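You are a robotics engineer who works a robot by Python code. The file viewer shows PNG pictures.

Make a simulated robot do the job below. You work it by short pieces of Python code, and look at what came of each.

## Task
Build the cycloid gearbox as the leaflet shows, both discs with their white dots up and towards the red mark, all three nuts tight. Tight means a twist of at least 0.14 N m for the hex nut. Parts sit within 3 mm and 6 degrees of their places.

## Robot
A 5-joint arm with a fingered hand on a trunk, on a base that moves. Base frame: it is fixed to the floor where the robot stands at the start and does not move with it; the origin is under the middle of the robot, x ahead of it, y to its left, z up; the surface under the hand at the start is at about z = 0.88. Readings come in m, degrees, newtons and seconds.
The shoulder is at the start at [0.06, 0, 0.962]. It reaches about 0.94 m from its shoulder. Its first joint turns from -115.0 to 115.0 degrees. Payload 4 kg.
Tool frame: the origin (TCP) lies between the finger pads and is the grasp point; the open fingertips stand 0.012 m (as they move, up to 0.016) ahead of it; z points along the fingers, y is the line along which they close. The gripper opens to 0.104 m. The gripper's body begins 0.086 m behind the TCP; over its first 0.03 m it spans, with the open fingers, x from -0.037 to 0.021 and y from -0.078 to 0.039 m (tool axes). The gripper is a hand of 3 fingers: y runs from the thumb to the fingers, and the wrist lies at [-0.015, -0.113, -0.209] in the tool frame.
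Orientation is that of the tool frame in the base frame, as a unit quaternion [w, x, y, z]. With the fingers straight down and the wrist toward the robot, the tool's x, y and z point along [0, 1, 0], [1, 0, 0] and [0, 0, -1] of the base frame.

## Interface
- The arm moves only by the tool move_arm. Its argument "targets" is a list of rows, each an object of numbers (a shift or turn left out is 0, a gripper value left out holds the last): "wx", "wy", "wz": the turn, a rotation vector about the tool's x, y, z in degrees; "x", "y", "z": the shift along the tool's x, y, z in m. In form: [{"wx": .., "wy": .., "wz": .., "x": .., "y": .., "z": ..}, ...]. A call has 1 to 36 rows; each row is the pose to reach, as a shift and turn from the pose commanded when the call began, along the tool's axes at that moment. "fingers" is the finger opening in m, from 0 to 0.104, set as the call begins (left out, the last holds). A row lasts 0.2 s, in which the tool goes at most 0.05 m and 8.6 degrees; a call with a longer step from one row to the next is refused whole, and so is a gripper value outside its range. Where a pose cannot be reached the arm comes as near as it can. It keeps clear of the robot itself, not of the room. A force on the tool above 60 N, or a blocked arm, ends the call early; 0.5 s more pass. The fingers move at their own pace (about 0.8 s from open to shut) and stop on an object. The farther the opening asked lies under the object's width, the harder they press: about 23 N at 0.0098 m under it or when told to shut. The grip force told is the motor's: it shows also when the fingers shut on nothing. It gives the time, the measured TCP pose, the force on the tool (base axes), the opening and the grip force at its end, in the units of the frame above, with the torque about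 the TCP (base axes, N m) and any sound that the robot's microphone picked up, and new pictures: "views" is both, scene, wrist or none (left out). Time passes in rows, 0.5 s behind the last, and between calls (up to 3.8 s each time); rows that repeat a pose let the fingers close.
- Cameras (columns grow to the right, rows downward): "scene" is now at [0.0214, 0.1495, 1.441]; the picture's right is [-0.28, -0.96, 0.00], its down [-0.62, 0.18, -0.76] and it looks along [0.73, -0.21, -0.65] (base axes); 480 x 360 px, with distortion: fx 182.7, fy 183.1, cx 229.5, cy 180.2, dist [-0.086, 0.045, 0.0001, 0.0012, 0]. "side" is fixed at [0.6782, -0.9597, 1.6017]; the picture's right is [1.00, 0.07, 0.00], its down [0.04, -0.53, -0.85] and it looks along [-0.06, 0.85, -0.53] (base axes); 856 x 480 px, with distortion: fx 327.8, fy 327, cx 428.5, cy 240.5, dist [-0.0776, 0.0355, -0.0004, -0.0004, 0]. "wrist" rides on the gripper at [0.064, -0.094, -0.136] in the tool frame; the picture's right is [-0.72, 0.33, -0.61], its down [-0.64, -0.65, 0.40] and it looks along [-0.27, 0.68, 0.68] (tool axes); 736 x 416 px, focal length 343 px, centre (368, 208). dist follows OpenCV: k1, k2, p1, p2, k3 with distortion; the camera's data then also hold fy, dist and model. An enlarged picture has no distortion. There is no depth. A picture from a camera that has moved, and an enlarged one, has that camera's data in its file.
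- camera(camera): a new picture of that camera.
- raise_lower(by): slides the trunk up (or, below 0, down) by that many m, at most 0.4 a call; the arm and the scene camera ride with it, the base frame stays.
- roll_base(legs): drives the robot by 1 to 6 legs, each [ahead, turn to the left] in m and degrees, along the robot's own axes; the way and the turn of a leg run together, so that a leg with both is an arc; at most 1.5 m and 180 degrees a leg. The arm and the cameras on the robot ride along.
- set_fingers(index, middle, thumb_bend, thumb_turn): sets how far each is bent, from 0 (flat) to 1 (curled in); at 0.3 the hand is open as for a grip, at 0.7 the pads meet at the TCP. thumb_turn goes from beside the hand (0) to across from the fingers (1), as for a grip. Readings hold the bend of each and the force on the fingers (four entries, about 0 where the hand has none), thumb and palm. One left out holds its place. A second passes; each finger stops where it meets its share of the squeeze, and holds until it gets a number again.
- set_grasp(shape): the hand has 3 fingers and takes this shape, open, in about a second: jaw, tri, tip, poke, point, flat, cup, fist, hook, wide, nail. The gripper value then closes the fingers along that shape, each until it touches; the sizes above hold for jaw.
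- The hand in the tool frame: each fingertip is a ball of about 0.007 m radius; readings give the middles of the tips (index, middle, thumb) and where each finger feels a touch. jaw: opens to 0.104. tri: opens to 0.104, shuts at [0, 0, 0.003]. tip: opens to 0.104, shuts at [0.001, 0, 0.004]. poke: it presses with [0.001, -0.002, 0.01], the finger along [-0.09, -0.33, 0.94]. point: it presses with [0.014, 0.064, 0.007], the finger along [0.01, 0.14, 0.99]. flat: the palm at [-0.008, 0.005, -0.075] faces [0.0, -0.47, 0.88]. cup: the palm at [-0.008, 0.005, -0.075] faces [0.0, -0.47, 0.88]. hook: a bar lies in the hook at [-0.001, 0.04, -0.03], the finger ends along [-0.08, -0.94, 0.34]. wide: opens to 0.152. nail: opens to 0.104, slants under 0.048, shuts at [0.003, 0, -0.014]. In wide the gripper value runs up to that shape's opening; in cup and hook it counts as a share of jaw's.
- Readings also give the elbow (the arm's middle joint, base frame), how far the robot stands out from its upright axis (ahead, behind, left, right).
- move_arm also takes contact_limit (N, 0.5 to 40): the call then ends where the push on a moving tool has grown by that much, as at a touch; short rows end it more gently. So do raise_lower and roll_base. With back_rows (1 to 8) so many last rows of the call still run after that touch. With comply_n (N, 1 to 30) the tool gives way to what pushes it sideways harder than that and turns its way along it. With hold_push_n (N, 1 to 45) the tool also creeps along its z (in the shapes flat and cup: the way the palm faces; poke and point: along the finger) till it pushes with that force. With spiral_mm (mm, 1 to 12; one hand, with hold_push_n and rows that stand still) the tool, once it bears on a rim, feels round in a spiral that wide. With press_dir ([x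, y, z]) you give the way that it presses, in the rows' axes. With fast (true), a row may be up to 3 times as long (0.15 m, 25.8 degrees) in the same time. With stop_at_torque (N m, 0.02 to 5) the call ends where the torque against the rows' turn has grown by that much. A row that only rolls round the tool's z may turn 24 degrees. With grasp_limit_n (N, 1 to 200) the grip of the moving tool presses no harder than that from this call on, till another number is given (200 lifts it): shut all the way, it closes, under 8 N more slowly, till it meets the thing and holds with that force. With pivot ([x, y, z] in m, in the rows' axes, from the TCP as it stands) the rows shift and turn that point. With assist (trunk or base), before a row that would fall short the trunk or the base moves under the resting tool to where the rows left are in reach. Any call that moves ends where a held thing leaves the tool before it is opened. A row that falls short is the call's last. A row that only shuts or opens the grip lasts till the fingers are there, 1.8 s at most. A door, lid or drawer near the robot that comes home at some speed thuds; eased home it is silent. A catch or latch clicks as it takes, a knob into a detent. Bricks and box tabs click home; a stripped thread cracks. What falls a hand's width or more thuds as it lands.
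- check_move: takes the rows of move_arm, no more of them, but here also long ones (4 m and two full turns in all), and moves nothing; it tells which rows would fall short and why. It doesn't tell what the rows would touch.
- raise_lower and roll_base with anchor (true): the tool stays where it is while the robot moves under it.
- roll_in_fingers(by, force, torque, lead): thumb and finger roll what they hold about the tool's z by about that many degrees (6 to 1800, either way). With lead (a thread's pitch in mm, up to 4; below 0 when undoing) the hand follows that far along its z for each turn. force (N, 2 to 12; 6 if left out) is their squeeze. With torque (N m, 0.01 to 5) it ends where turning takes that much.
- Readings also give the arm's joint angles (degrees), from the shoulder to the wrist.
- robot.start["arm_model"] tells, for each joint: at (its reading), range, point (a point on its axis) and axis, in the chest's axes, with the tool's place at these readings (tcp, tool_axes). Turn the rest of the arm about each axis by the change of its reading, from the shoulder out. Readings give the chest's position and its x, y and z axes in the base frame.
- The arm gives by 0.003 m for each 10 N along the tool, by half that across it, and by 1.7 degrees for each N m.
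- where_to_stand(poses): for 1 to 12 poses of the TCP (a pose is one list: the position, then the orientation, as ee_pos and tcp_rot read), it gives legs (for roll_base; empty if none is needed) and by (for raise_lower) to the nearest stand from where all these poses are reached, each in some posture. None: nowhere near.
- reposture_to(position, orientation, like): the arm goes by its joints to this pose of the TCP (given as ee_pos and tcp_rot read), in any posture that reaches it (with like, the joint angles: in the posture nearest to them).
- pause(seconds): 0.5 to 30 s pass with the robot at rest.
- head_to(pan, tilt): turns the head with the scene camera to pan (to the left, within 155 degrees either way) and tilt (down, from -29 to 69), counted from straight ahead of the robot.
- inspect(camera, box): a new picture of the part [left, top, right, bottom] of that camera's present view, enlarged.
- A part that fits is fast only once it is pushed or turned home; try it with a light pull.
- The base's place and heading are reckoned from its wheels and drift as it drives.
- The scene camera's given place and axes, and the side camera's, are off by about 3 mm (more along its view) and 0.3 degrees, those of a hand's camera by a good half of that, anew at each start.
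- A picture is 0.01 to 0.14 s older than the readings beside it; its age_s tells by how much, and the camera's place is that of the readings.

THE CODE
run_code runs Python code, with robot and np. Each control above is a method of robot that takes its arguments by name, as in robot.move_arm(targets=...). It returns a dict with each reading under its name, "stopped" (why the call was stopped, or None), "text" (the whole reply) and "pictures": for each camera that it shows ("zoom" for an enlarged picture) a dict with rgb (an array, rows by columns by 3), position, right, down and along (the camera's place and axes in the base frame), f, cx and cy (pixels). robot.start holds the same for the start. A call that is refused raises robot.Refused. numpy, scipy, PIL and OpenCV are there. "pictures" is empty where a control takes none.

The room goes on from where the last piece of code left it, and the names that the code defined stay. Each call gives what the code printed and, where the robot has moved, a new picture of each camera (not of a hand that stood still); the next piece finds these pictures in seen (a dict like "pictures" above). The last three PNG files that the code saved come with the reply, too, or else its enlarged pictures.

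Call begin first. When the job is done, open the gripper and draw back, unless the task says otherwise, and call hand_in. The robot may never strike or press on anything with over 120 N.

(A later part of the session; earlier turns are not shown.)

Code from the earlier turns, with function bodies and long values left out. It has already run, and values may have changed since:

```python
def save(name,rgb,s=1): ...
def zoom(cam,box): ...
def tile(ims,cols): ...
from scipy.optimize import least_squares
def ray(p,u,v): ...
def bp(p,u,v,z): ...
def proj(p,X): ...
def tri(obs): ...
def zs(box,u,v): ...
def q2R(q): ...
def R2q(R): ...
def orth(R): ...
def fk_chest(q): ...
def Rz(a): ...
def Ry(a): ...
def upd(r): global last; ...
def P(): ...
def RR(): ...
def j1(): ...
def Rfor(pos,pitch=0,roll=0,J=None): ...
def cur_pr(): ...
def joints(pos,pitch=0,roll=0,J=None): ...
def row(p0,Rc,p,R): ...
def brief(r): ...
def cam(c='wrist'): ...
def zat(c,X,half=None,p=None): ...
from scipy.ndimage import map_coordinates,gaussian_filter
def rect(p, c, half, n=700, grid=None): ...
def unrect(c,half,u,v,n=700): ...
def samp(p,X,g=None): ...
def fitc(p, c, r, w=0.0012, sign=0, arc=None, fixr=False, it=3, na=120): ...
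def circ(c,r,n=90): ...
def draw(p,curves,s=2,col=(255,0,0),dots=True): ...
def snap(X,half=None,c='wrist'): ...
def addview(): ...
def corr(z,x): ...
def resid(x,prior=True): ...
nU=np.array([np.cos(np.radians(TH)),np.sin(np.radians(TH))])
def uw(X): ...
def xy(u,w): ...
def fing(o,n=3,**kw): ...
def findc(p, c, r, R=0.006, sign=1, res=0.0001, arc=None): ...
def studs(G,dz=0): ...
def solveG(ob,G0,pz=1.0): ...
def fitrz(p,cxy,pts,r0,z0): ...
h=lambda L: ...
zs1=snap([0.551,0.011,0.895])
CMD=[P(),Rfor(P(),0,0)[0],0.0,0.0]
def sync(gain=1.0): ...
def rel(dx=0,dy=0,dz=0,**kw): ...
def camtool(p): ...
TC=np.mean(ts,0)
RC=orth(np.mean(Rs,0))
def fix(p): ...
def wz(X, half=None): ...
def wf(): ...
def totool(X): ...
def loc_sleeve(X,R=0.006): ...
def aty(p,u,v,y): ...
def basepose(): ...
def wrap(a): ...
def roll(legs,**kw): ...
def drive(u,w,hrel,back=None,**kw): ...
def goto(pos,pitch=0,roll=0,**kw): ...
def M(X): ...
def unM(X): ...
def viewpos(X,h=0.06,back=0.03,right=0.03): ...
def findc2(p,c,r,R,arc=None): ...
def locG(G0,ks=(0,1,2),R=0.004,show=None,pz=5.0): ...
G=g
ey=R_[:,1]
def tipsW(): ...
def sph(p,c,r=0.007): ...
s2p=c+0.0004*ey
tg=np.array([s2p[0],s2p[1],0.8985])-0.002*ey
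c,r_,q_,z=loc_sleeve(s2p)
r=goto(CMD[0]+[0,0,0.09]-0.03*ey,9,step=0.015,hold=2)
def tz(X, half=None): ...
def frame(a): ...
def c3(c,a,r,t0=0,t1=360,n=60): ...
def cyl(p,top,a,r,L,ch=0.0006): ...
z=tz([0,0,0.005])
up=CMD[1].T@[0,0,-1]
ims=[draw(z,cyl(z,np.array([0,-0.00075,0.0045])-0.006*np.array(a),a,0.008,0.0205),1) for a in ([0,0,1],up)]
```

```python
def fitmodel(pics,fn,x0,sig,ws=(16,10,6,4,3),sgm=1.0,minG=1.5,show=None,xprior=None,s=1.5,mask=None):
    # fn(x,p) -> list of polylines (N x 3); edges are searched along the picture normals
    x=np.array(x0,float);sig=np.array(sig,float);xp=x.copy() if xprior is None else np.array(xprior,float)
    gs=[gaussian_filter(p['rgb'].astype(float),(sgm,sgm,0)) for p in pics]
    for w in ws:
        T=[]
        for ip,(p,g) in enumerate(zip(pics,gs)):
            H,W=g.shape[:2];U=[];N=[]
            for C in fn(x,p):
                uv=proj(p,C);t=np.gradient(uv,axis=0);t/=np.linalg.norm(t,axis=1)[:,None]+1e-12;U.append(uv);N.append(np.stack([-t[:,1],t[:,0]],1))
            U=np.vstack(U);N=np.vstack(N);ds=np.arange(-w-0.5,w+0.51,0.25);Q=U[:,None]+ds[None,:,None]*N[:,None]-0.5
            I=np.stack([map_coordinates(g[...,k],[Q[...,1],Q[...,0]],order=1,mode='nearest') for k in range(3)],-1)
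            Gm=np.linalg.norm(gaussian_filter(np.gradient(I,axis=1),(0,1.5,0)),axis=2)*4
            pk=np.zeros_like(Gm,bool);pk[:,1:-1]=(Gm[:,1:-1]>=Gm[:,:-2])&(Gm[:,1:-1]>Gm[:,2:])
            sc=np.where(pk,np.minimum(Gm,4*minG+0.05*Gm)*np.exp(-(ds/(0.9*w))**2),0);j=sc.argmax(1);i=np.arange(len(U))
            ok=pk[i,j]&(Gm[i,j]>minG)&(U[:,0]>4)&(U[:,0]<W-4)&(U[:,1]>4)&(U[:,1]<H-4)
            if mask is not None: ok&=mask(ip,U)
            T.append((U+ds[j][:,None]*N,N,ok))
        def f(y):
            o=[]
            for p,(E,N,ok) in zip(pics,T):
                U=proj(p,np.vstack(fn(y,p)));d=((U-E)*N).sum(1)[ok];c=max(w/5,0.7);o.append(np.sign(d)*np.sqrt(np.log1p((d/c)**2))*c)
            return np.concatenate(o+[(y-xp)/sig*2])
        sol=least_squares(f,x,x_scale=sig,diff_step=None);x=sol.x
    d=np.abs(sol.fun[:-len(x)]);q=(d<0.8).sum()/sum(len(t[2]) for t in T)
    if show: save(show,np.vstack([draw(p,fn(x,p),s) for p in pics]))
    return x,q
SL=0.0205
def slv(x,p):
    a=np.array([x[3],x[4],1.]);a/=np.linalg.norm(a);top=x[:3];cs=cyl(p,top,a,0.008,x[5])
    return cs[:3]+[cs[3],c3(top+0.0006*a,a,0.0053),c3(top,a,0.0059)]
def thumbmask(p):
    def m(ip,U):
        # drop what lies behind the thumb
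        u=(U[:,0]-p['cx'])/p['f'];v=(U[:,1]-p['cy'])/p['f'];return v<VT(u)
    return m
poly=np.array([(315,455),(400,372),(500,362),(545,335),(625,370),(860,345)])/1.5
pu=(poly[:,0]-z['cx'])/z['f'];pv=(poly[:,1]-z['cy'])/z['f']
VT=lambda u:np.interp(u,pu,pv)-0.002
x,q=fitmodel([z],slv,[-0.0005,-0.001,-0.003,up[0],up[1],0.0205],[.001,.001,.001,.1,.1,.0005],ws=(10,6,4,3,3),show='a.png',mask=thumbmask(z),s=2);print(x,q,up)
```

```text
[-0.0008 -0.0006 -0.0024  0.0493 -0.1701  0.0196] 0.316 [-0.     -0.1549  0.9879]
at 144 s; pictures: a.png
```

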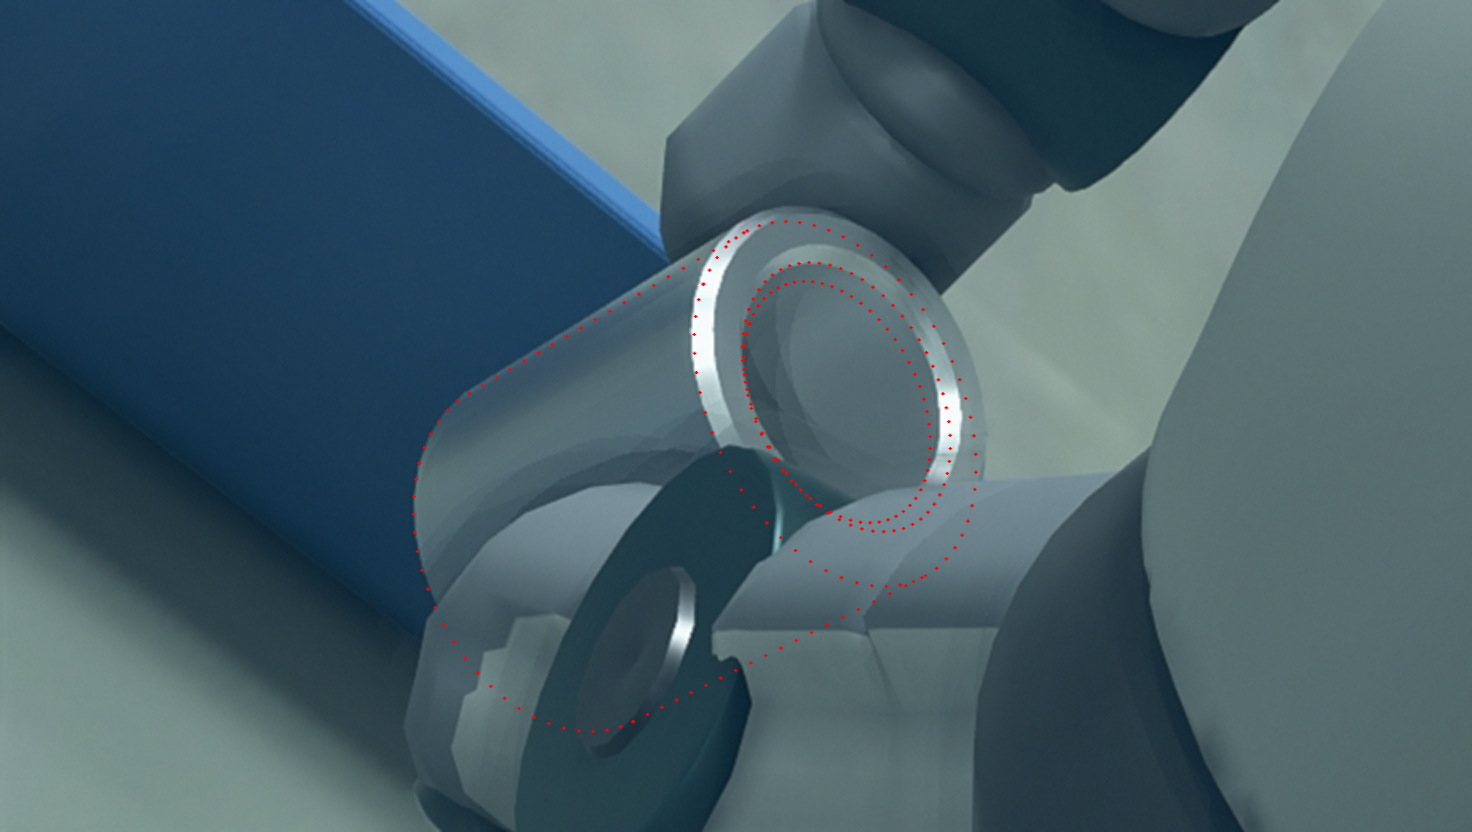

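```python
def multifit(pics,fn,x0,sig,n=12,spread=None,seed=0,show=None,s=2,**kw):
    rg=np.random.default_rng(seed);best=None;spread=np.array(sig if spread is None else spread)
    for k in range(n):
        xi=np.array(x0,float)+(k>0)*rg.normal(size=len(x0))*spread
        try: x,q=fitmodel(pics,fn,xi,sig,xprior=x0,**kw)
        except Exception as e: continue
        if best is None or q>best[1]: best=(x,q)
    if show: save(show,np.vstack([draw(p,fn(best[0],p),s) for p in pics]))
    return best
def slv0(x,p):
    a=np.array([0,0,-1.]);top=x[:3];cs=cyl(p,top,a,0.008,x[3],x[4])
    return cs+[c3(top+x[4]*a,a,x[5]),c3(top,a,x[5]+x[4]),c3(top,a,0.008-x[4])]
x,q=multifit([zs1],slv0,[0.5487,0.0127,0.9012,0.0202,0.0006,0.0053],[.001,.001,.003,.001,.0002,.0002],spread=[.0003,.0003,0,.0003,.0001,.0001],ws=(6,4,3,2),minG=1.0,show='b.png');print(x*1e3,q)
sL,sch,sri=x[3:6]
def slv(x,p):
    a=np.array([x[3],x[4],1.]);a/=np.linalg.norm(a);top=x[:3];cs=cyl(p,top,a,0.008,sL,sch)
    return cs+[c3(top+sch*a,a,sri),c3(top,a,sri+sch),c3(top,a,0.008-sch)]
x,q=multifit([z],slv,[-0.0005,-0.0005,-0.003,0,-0.12],[.0015,.0015,.0015,.1,.1],n=24,spread=[.0004,.0004,.0004,.03,.03],ws=(7,5,3,2),minG=1.0,show='a.png',mask=thumbmask(z));print(x,q,up)
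```

```text
[549.3108  12.2635 900.0624  21.0505   0.6104   5.3771] 0.8354838709677419
[-0.0007  0.0002 -0.0024  0.0039 -0.1195] 0.6225806451612903 [-0.     -0.1549  0.9879]
at 144 s; pictures: b.png, a.png
```

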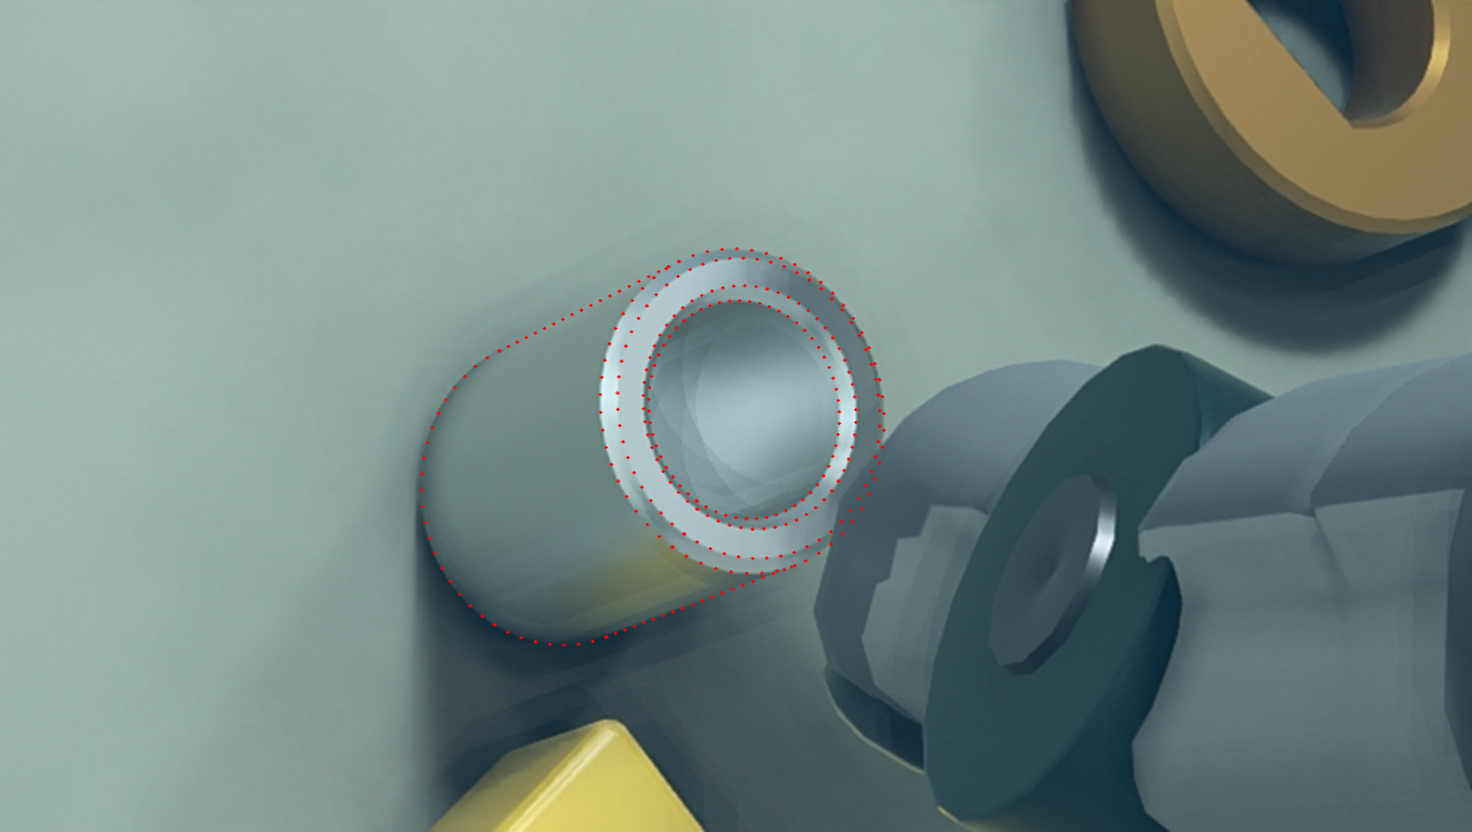

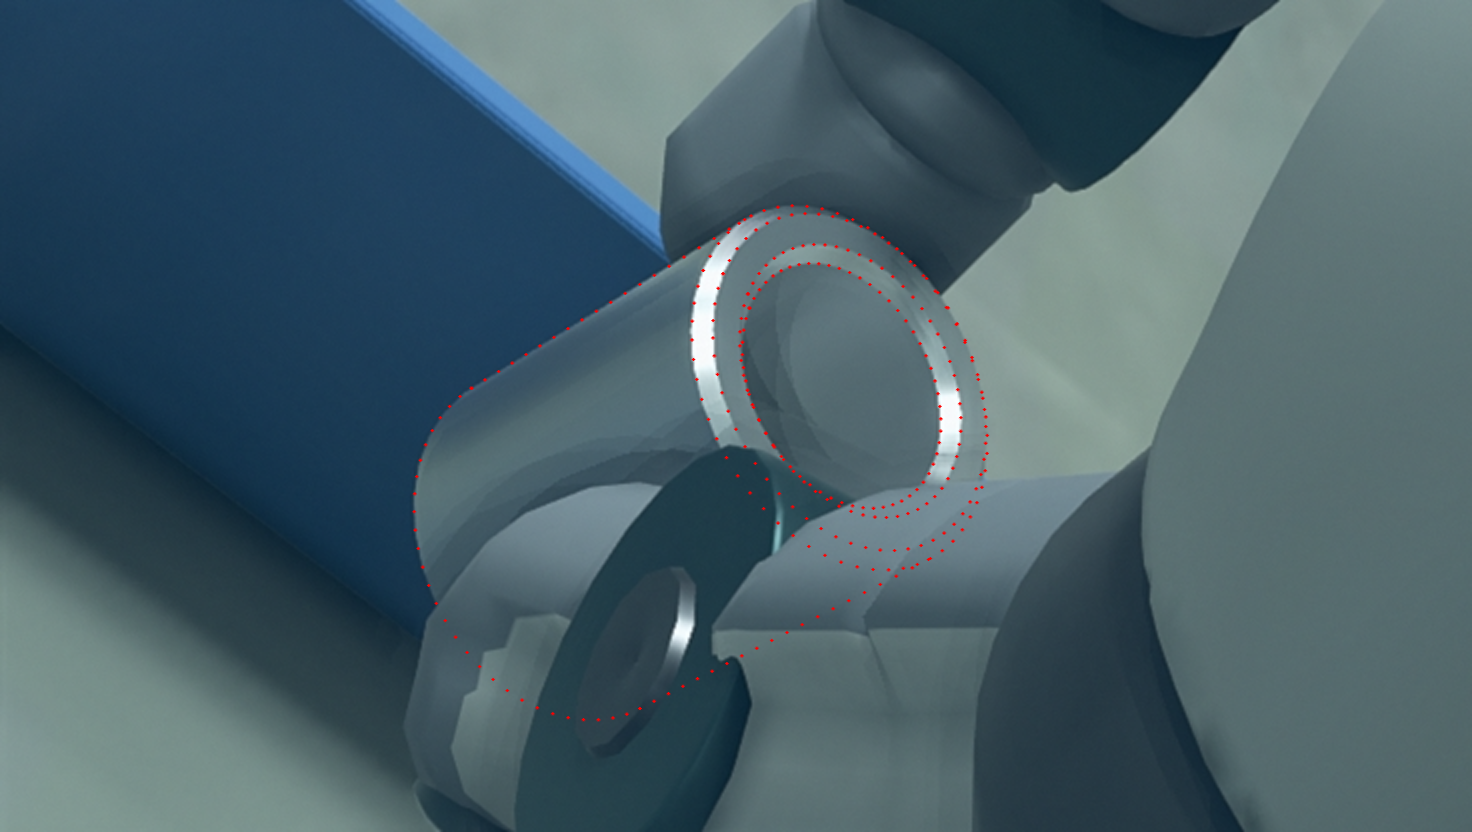

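```python
def tcp_for(Xw,bt,pitch=0,roll=0):
    p=np.array(Xw,float)
    for k in range(4): p=np.array(Xw)-Rfor(p,pitch,roll)[0]@np.array(bt)
    return p
hx=x;ha=np.array([x[3],x[4],1]);ha/=np.linalg.norm(ha);hb=x[:3]+sL*ha;hp=float(np.degrees(np.arctan(-x[4])));print(hb,hp)
goto(np.r_[G[:2]+0.1*nU,1.05],hp)
goto(tcp_for(studs(G,0.03)[0],hb,hp),hp,hold=2)
g,e=locG(G,show='a.png');print(g,e);G=g
goto(tcp_for(studs(G,0.012)[0],hb,hp),hp,hold=2,gain=0)
g,e=locG(G,show='b.png');print(g,e)
```

```text
[-0.0006 -0.0023  0.0185] 6.815675119422706
t 145.8 pos [0.768  0.1124 1.0507] pitch/roll/az 7.0 0.0 -17.5 F [1.1, 0.6, 0.1] op 0.0073 gf 5.1   
t 146.8 pos [0.7035 0.1514 1.0132] pitch/roll/az 6.7 0.2 -15.3 F [-0.19, 0.42, -0.44] op 0.0073 gf 5.1   
[ 0.6715  0.1428  0.9674 12.2774] 0.037075034492524805
t 147.6 pos [0.7031 0.1505 0.9979] pitch/roll/az 6.7 0.1 -15.5 F [-0.25, -0.21, -0.3] op 0.0073 gf 4.6   
[ 0.672   0.1428  0.9668 12.3533] 0.0590017126002611
at 148 s; pictures: scene, wrist, side, a.png, b.png
```

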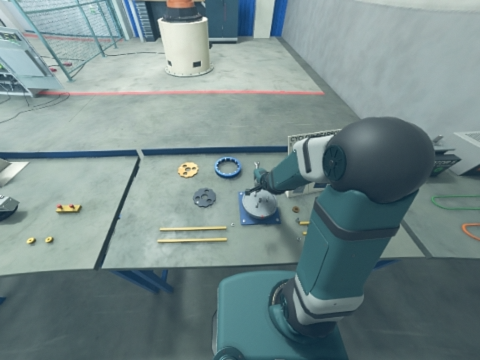

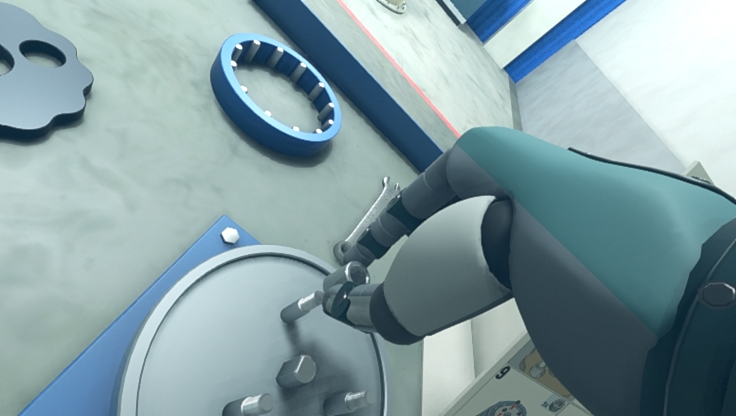

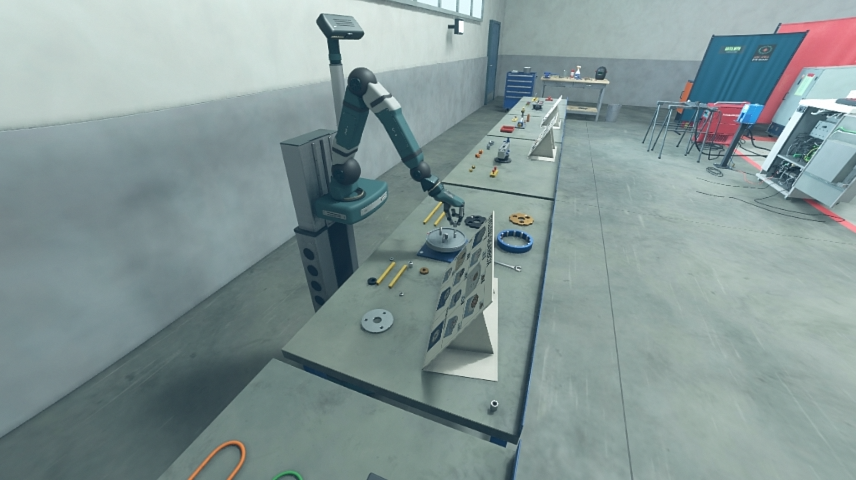

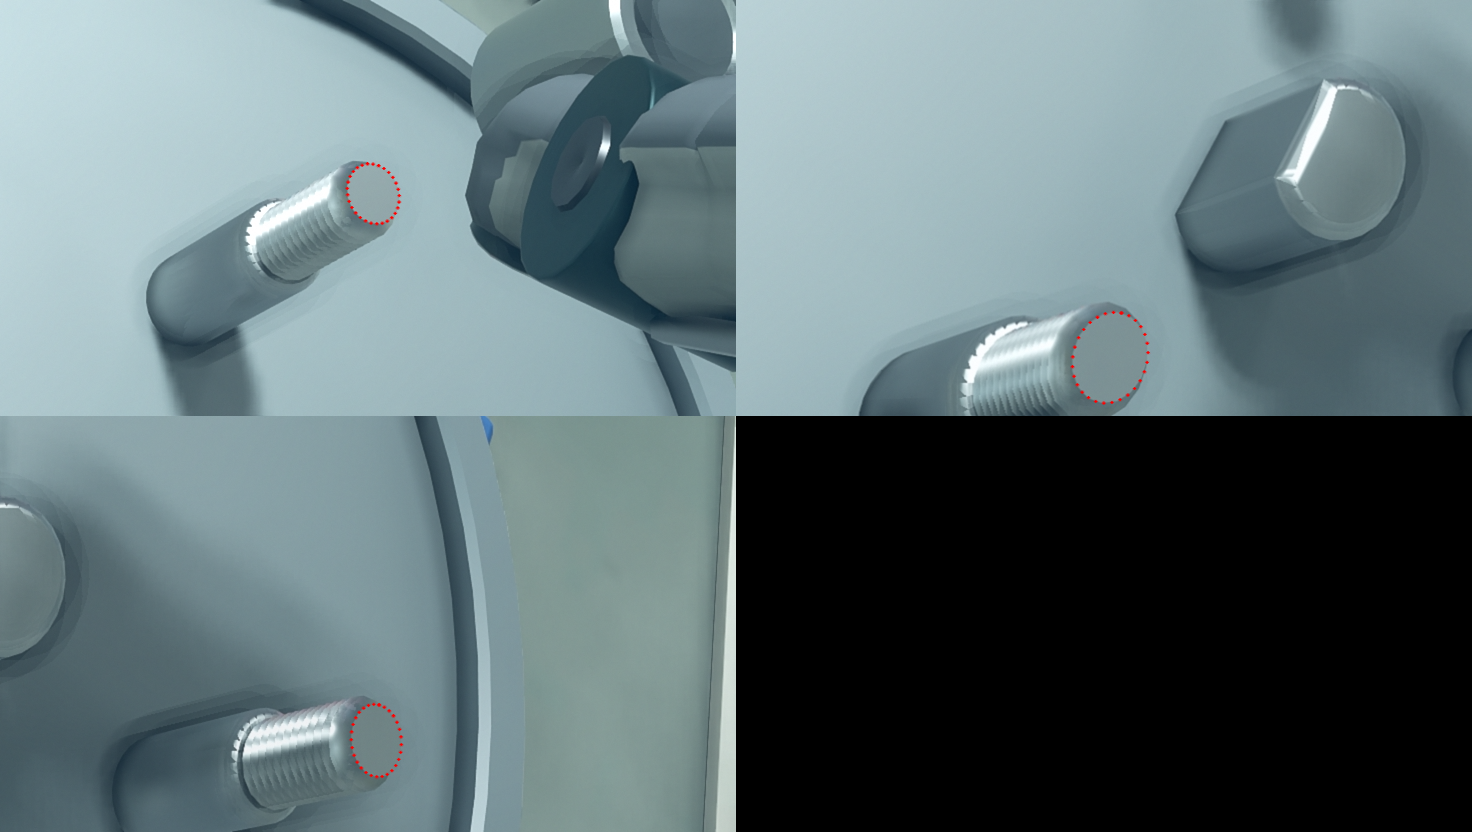

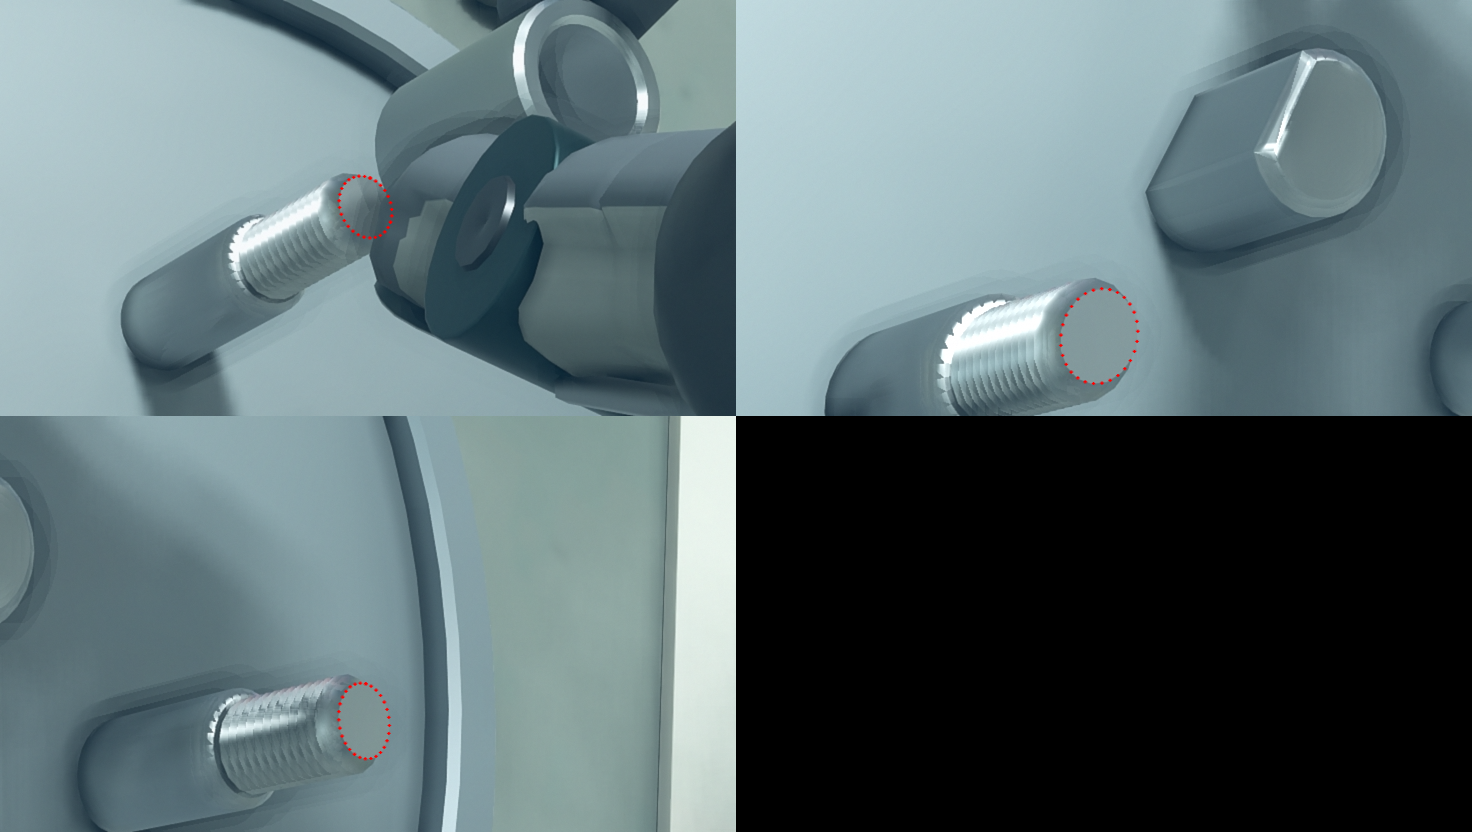

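```python
G=g
def held_sleeve(x0,n=8,show=None):
    z=tz([0,0,0.005]);x,q=multifit([z],slv,x0,[.0015,.0015,.0015,.1,.1],n=n,spread=[.0004,.0004,.0004,.03,.03],ws=(7,5,3,2),minG=1.0,show=show,mask=thumbmask(z))
    a=np.array([x[3],x[4],1]);a/=np.linalg.norm(a);print('held',x,q);return x,x[:3]+sL*a,float(np.degrees(np.arctan(-x[4])))
hx,hb,hp2=held_sleeve(hx,4)
goto(tcp_for(studs(G,0.003)[0],hb,hp),hp,hold=1,gain=0)
r=goto(tcp_for(studs(G,-0.0385)[0],hb,hp),hp,step=0.003,contact_limit=2.5,gain=0);print(r['finger forces'],(CMD[0]+CMD[1]@hb-studs(G)[0])*1e3)
save('a.png',tz([0,0,0.005],90)['rgb'],1.5)
```

```text
held [-0.0008  0.0004 -0.0021  0.0056 -0.1108] 0.6129032258064516
t 148.3 pos [0.7043 0.1506 0.9878] pitch/roll/az 6.7 0.1 -15.4 F [0.2, -0.8, -0.3] op 0.0073 gf 5.5   
t 150.6 pos [0.7061 0.1504 0.967 ] pitch/roll/az 6.5 0.2 -15.4 F [-1.4, 0.3, 0.1] op 0.0076 gf 5.3 STOP: stopped in row 9: the force on the tool changed by as much as was asked; the commanded pose now lies on the row's line, as far along as the tool got 
[5.7, 0.1, 0.1, 0.1, 7.0, 0.1] [ -0.0001  -0.     -18.6615]
at 151 s; pictures: scene, wrist, side, a.png
```

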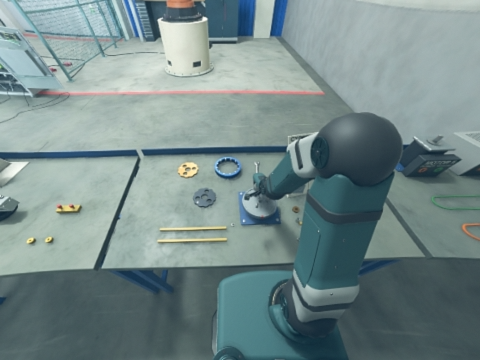

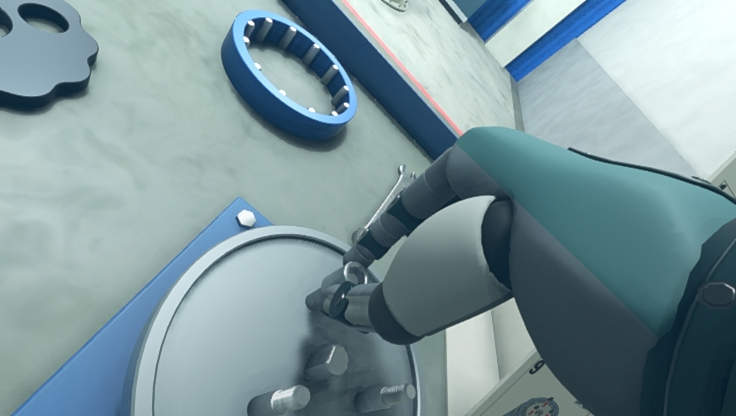

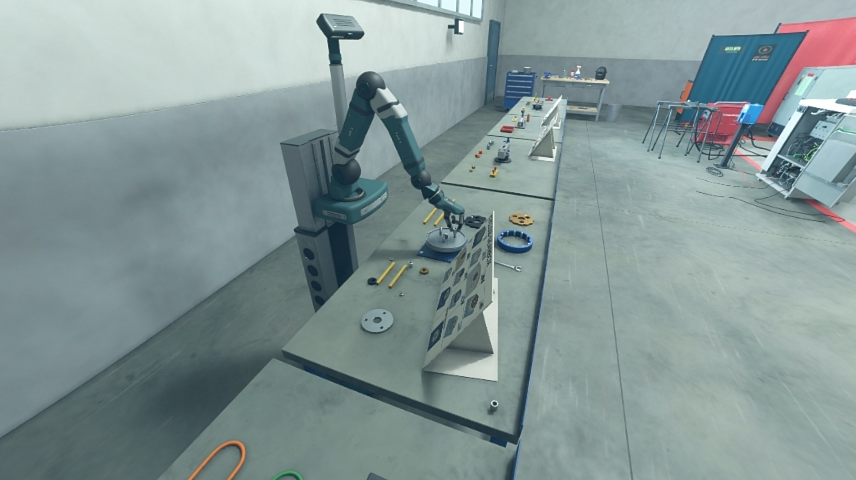

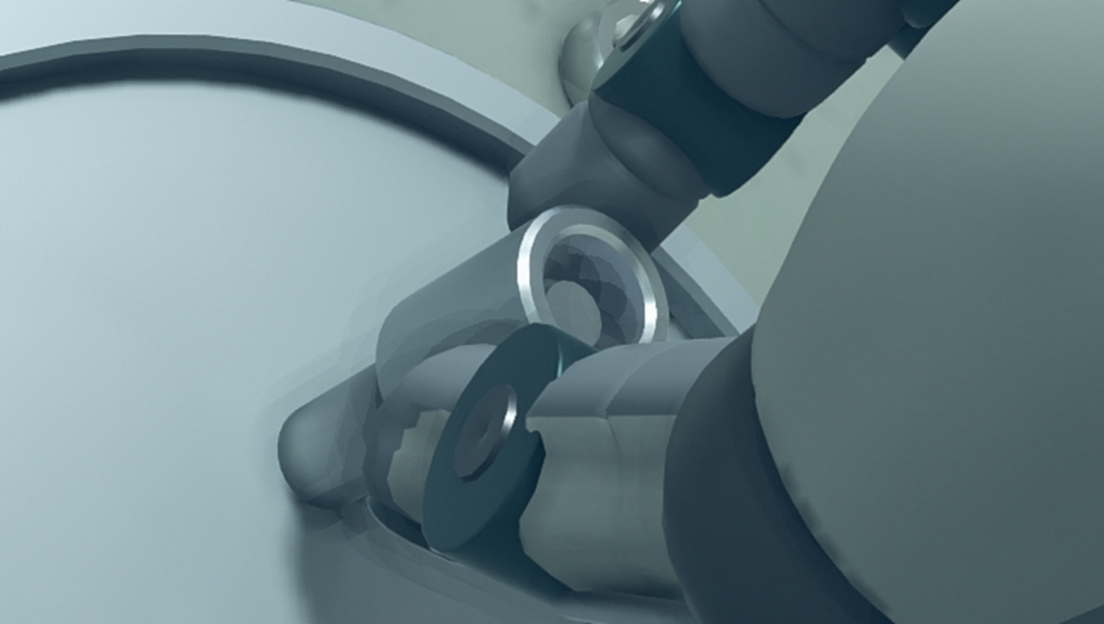

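```python
g,e=locG(G,ks=(1,2));print(g,e,(g-G)*1e3)
r=upd(robot.pause(seconds=1));brief(r)
rel(-0.0008,0.0001,0,hold=3)
g,e=locG(G,ks=(1,2));print(g,e,(CMD[0]+CMD[1]@hb-studs(g)[0])*1e3)
r=rel(0,0,-0.019,step=0.002,contact_limit=3,gain=0);print(r['finger forces'],(CMD[0]+CMD[1]@hb-studs(G)[0])*1e3)
save('a.png',tz([0,0,0.005],90)['rgb'],1.5)
```

```text
[ 0.6703  0.1439  0.966  12.468 ] 0.016073703550912213 [ -1.6259   1.0933  -0.8128 114.658 ]
t 151.6 pos [0.706  0.1505 0.967 ] pitch/roll/az 6.5 0.2 -15.3 F [-0.84, 0.26, 0.34] op 0.0076 gf 4.8   
t 152.8 pos [0.7058 0.1506 0.9671] pitch/roll/az 6.5 0.2 -15.3 F [-0.52, -0.1, 0.54] op 0.0068 gf 5.0   
[ 0.6698  0.1438  0.9659 12.4508] 0.0182590978211273 [  1.406   -1.0031 -17.7393]
t 155.1 pos [0.705  0.1502 0.9508] pitch/roll/az 6.5 0.1 -15.5 F [-0.7, 0.0, 0.1] op 0.0067 gf 4.9   
[5.9, 0.1, 0.0, 0.1, 6.4, 0.1] [ -0.8003   0.1    -37.6615]
at 155 s; pictures: scene, wrist, side, a.png
```

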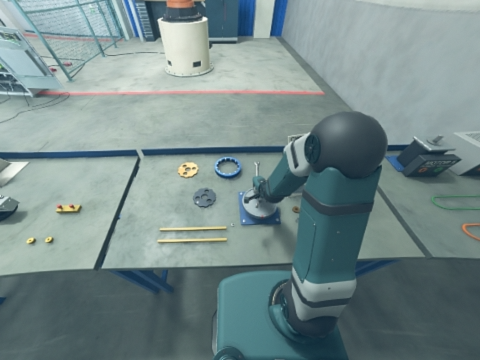

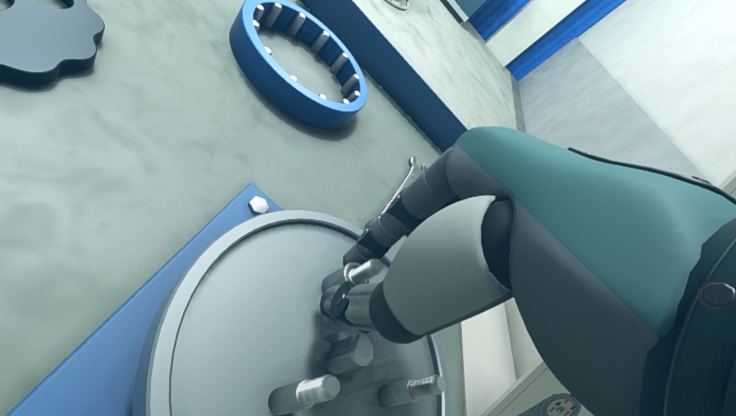

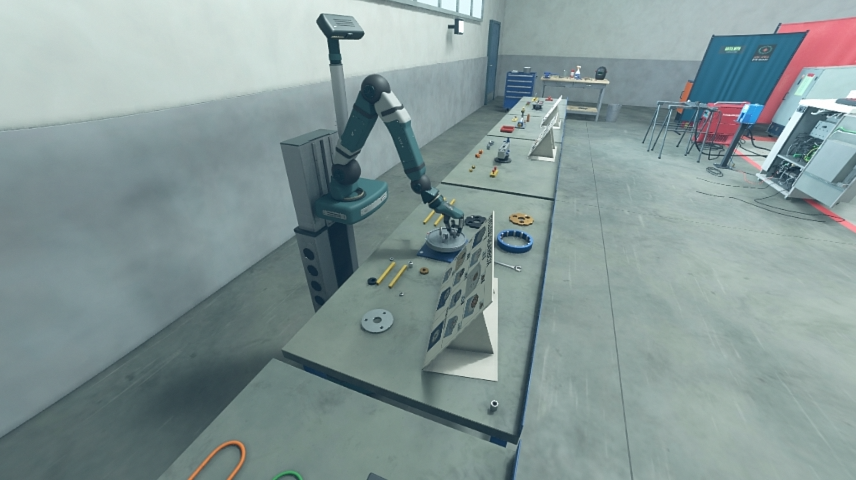

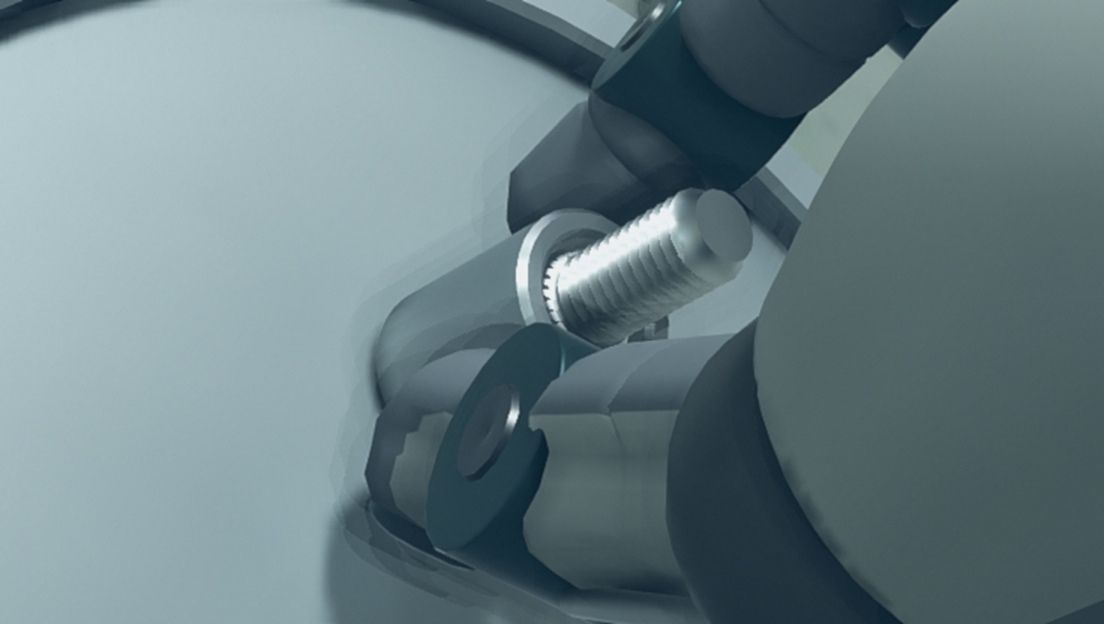

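```python
r=fing(0.025,5);brief(r);print(r['finger forces'])
r=rel(0,0,0.05,step=0.008,contact_limit=4)
goto(viewpos(G[:3]),0,hold=2)
g,e=locG(G);print(g,e);G=g
save('a.png',wz(G[:3]-[0,0,0.02],110)['rgb'],1.5)
```

```text
t 156.9 pos [0.705  0.1502 0.9507] pitch/roll/az 6.5 0.1 -15.5 F [0.07, 0.08, -0.1] op 0.0245 gf 0.0   
[0.0, 0.0, 0.0, 0.1, 0.0, 0.1]
t 159.3 pos [0.703  0.1511 0.9981] pitch/roll/az 6.8 0.1 -15.4 F [0.7, 0.1, 0.2] op 0.0245 gf 0.2   
t 160.8 pos [0.6339 0.1211 1.0258] pitch/roll/az -0.1 -0.5 -22.3 F [-0.49, -0.2, -0.35] op 0.0244 gf 0.0   
[ 0.6696  0.1435  0.9671 12.1631] 0.04246273790137948
at 161 s; pictures: scene, wrist, side, a.png
```

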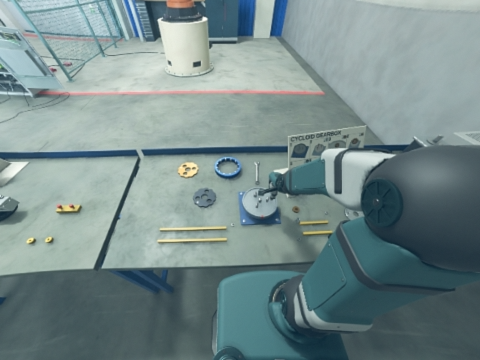

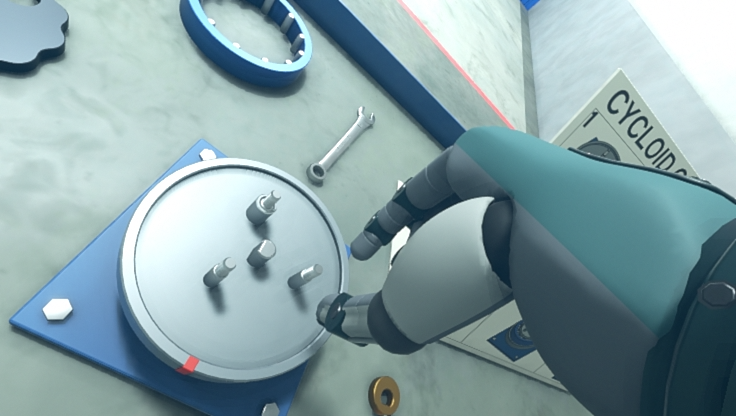

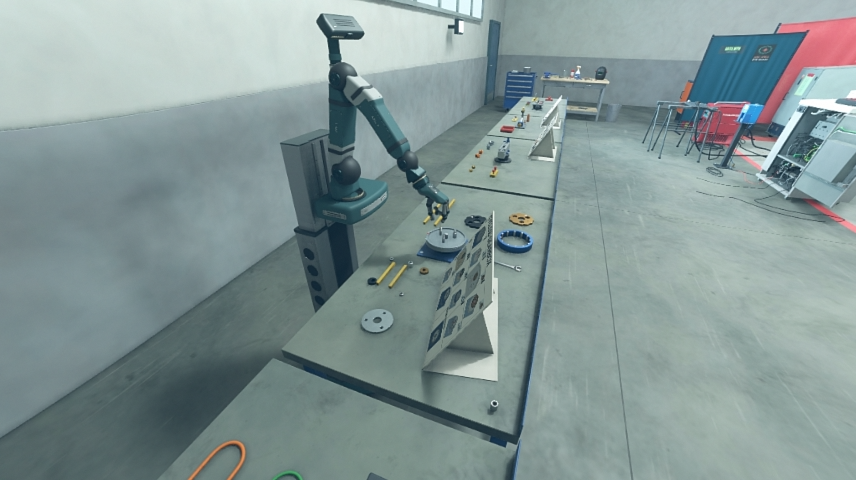

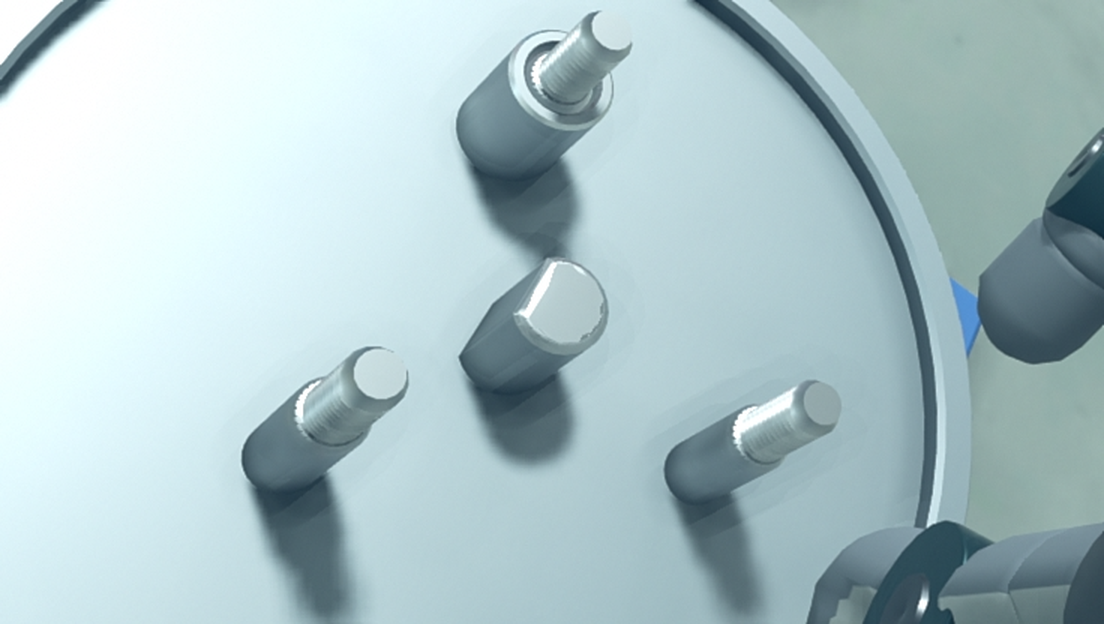

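```python
rel(0,0,0.04)
roll([[-0.09,0]])
goto(viewpos(G[:3]),0,hold=2)
g,e=locG(G,R=0.008);print(g,e);G=g
s1p=M([0.550,0.0127,0.900]);print(s1p,joints(s1p))
goto(s1p+[0,0,0.12],0,fingers=0.028)
goto(s1p+[0,0,0.045],0,hold=2)
def fit_sleeve(X,R=0.006,show=None):
    c,r_,q_,z=loc_sleeve(X,R);d=c-z['position'];d[2]=0;c=c+0.0005*d/np.linalg.norm(d)
    def fn(x,p): return slv0(np.r_[x,sL,sch,sri],p)
    x,q=multifit([z],fn,c,[.001,.001,.001],n=6,spread=[.0003,.0003,0],ws=(6,4,3,2),minG=1.0,show=show,s=1.5);print('sleeve',x,q);return x
s1p=fit_sleeve(s1p,show='a.png')
```

```text
t 161.5 pos [0.6349 0.1225 1.0684] pitch/roll/az -0.1 -0.2 -22.0 F [0.1, -0.2, -0.3] op 0.0244 gf 0.0   
base uw [0.0253 0.3282] head rel -2.2 odo [0.1244, 0.3059, -19.6]  
t 164.4 pos [0.6332 0.1243 1.0263] pitch/roll/az -0.1 0.4 -21.3 F [0.27, -0.17, -0.13] op 0.0244 gf 0.0   
[ 0.6713  0.1425  0.9673 12.4642] 0.04284760502536826
[0.5451 0.0076 0.9   ] [-39.0074  29.8185 132.3527 -19.1712   0.    ]
t 165.9 pos [0.5462 0.006  1.0207] pitch/roll/az 0.3 -0.3 -39.0 F [0.3, -0.7, -0.2] op 0.0258 gf 0.2   
t 167.1 pos [0.5417 0.0083 0.9458] pitch/roll/az -0.0 -0.1 -39.2 F [0.52, -0.12, 0.44] op 0.0258 gf 0.0   
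sleeve [0.5457 0.0078 0.8998] 0.8838709677419355
at 167 s; pictures: scene, wrist, side, a.png
```

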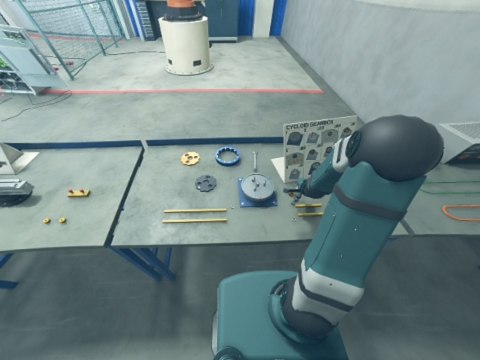

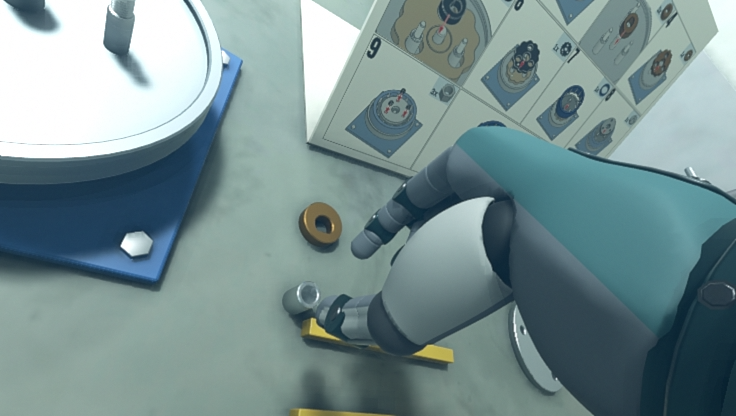

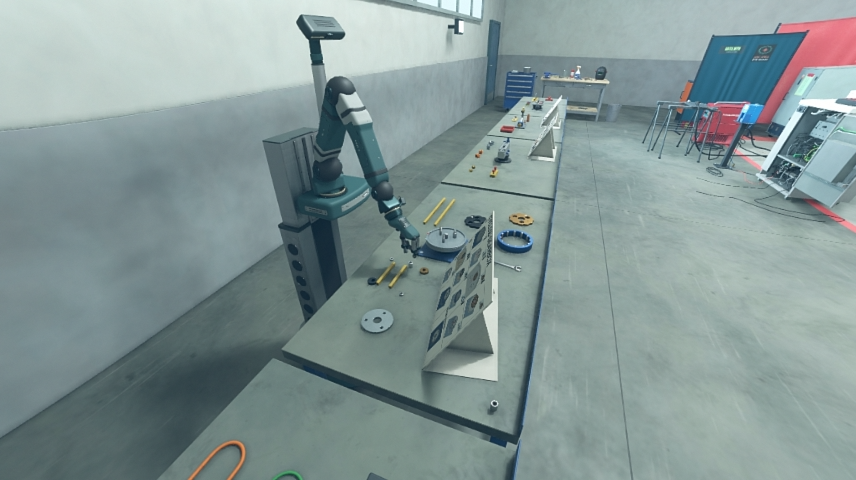

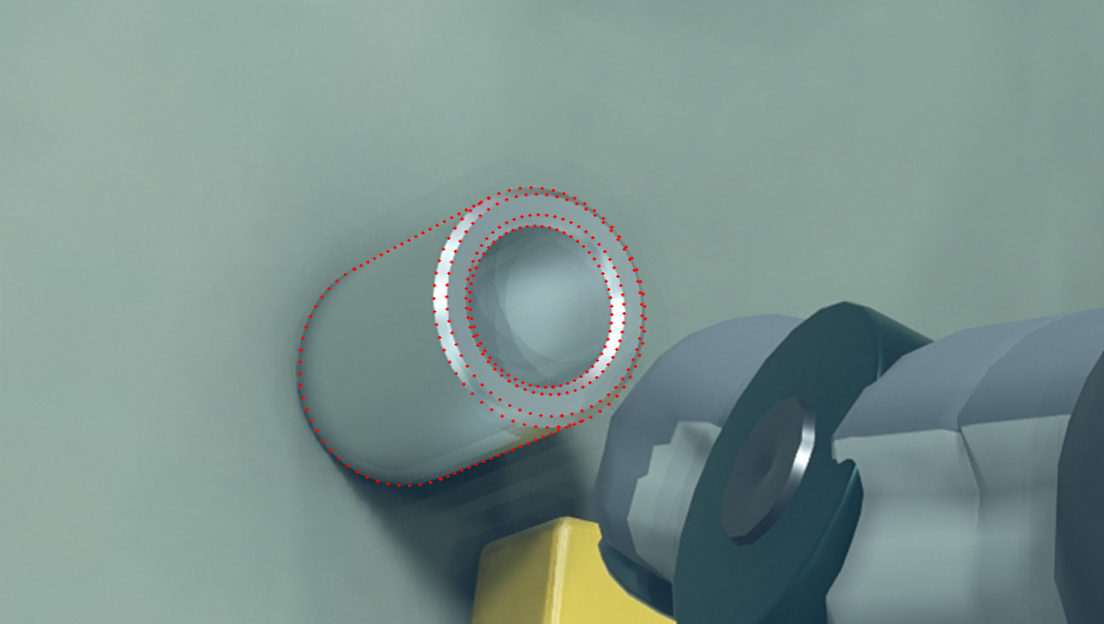

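```python
goto([s1p[0],s1p[1],0.925],0,hold=2,gain=0)
s1p=fit_sleeve(s1p,0.003)
r=goto([s1p[0],s1p[1],s1p[2]-0.002],0,step=0.003,contact_limit=2.5,hold=2,gain=0);print(r['finger forces'],r.get('touch'))
if not r['stopped']:
    x=fit_sleeve(s1p,0.003);print(totool(x));d=x-CMD[0];rel(d[0],d[1],0,hold=2,contact_limit=2.5)
    r=fing(0.0,8,grasp_limit_n=5);brief(r);print(r['finger forces'],r.get('touch'),r['fingertips'])
    rel(0,0,0.015,step=0.005)
    r=rel(0,0,0.105,step=0.02,hold=2);print(r['finger forces'])
    hx,hb,hp=held_sleeve([-0.0005,-0.001,-0.002,0,0],12,'a.png');print(hb,hp)
```

```text
t 167.8 pos [0.5449 0.0096 0.9245] pitch/roll/az 0.0 0.3 -38.8 F [0.29, -0.27, -0.14] op 0.0258 gf 0.1   
sleeve [0.5454 0.0067 0.8995] 0.6935483870967742
t 170.3 pos [0.5467 0.0052 0.8979] pitch/roll/az -0.1 -0.0 -39.2 F [-0.18, -0.44, -0.11] op 0.0258 gf 0.0   
[0.1, 0.0, 0.0, 0.1, 0.1, 0.1] None
sleeve [0.5425 0.0081 0.9008] 0.8064516129032258
[-0.0007 -0.0032 -0.0034]
t 171.1 pos [0.5436 0.0088 0.8971] pitch/roll/az 0.0 0.1 -39.1 F [-0.03, 0.49, -0.12] op 0.0258 gf 0.0   
t 173.5 pos [0.5437 0.0088 0.8969] pitch/roll/az -0.1 0.1 -39.0 F [0.04, -0.09, -0.04] op 0.0105 gf 5.1   
[4.6, 0.0, 0.0, 0.0, 4.6, 0.0] [[0.0004, 0.006, 0.0048], None, [0.0, -0.01, 0.002]] [[0.0007, 0.0109, 0.0041], [-0.008, -0.0028, -0.0572], [0.0009, -0.0171, 0.003]]
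t 174.6 pos [0.5438 0.0094 0.912 ] pitch/roll/az -0.1 0.1 -38.9 F [0.6, -0.4, 0.2] op 0.0105 gf 4.9   
t 176.3 pos [0.5454 0.0068 1.0174] pitch/roll/az -0.1 0.0 -39.1 F [-0.13, 0.18, 0.17] op 0.0105 gf 5.3   
[4.9, 0.1, 0.0, 0.0, 4.9, 0.1]
held [-0.0009 -0.0001 -0.0014 -0.0137  0.0542] 0.3096774193548387
[-0.0011  0.001   0.0196] -3.104125479647788
at 176 s; pictures: scene, wrist, side, a.png
```

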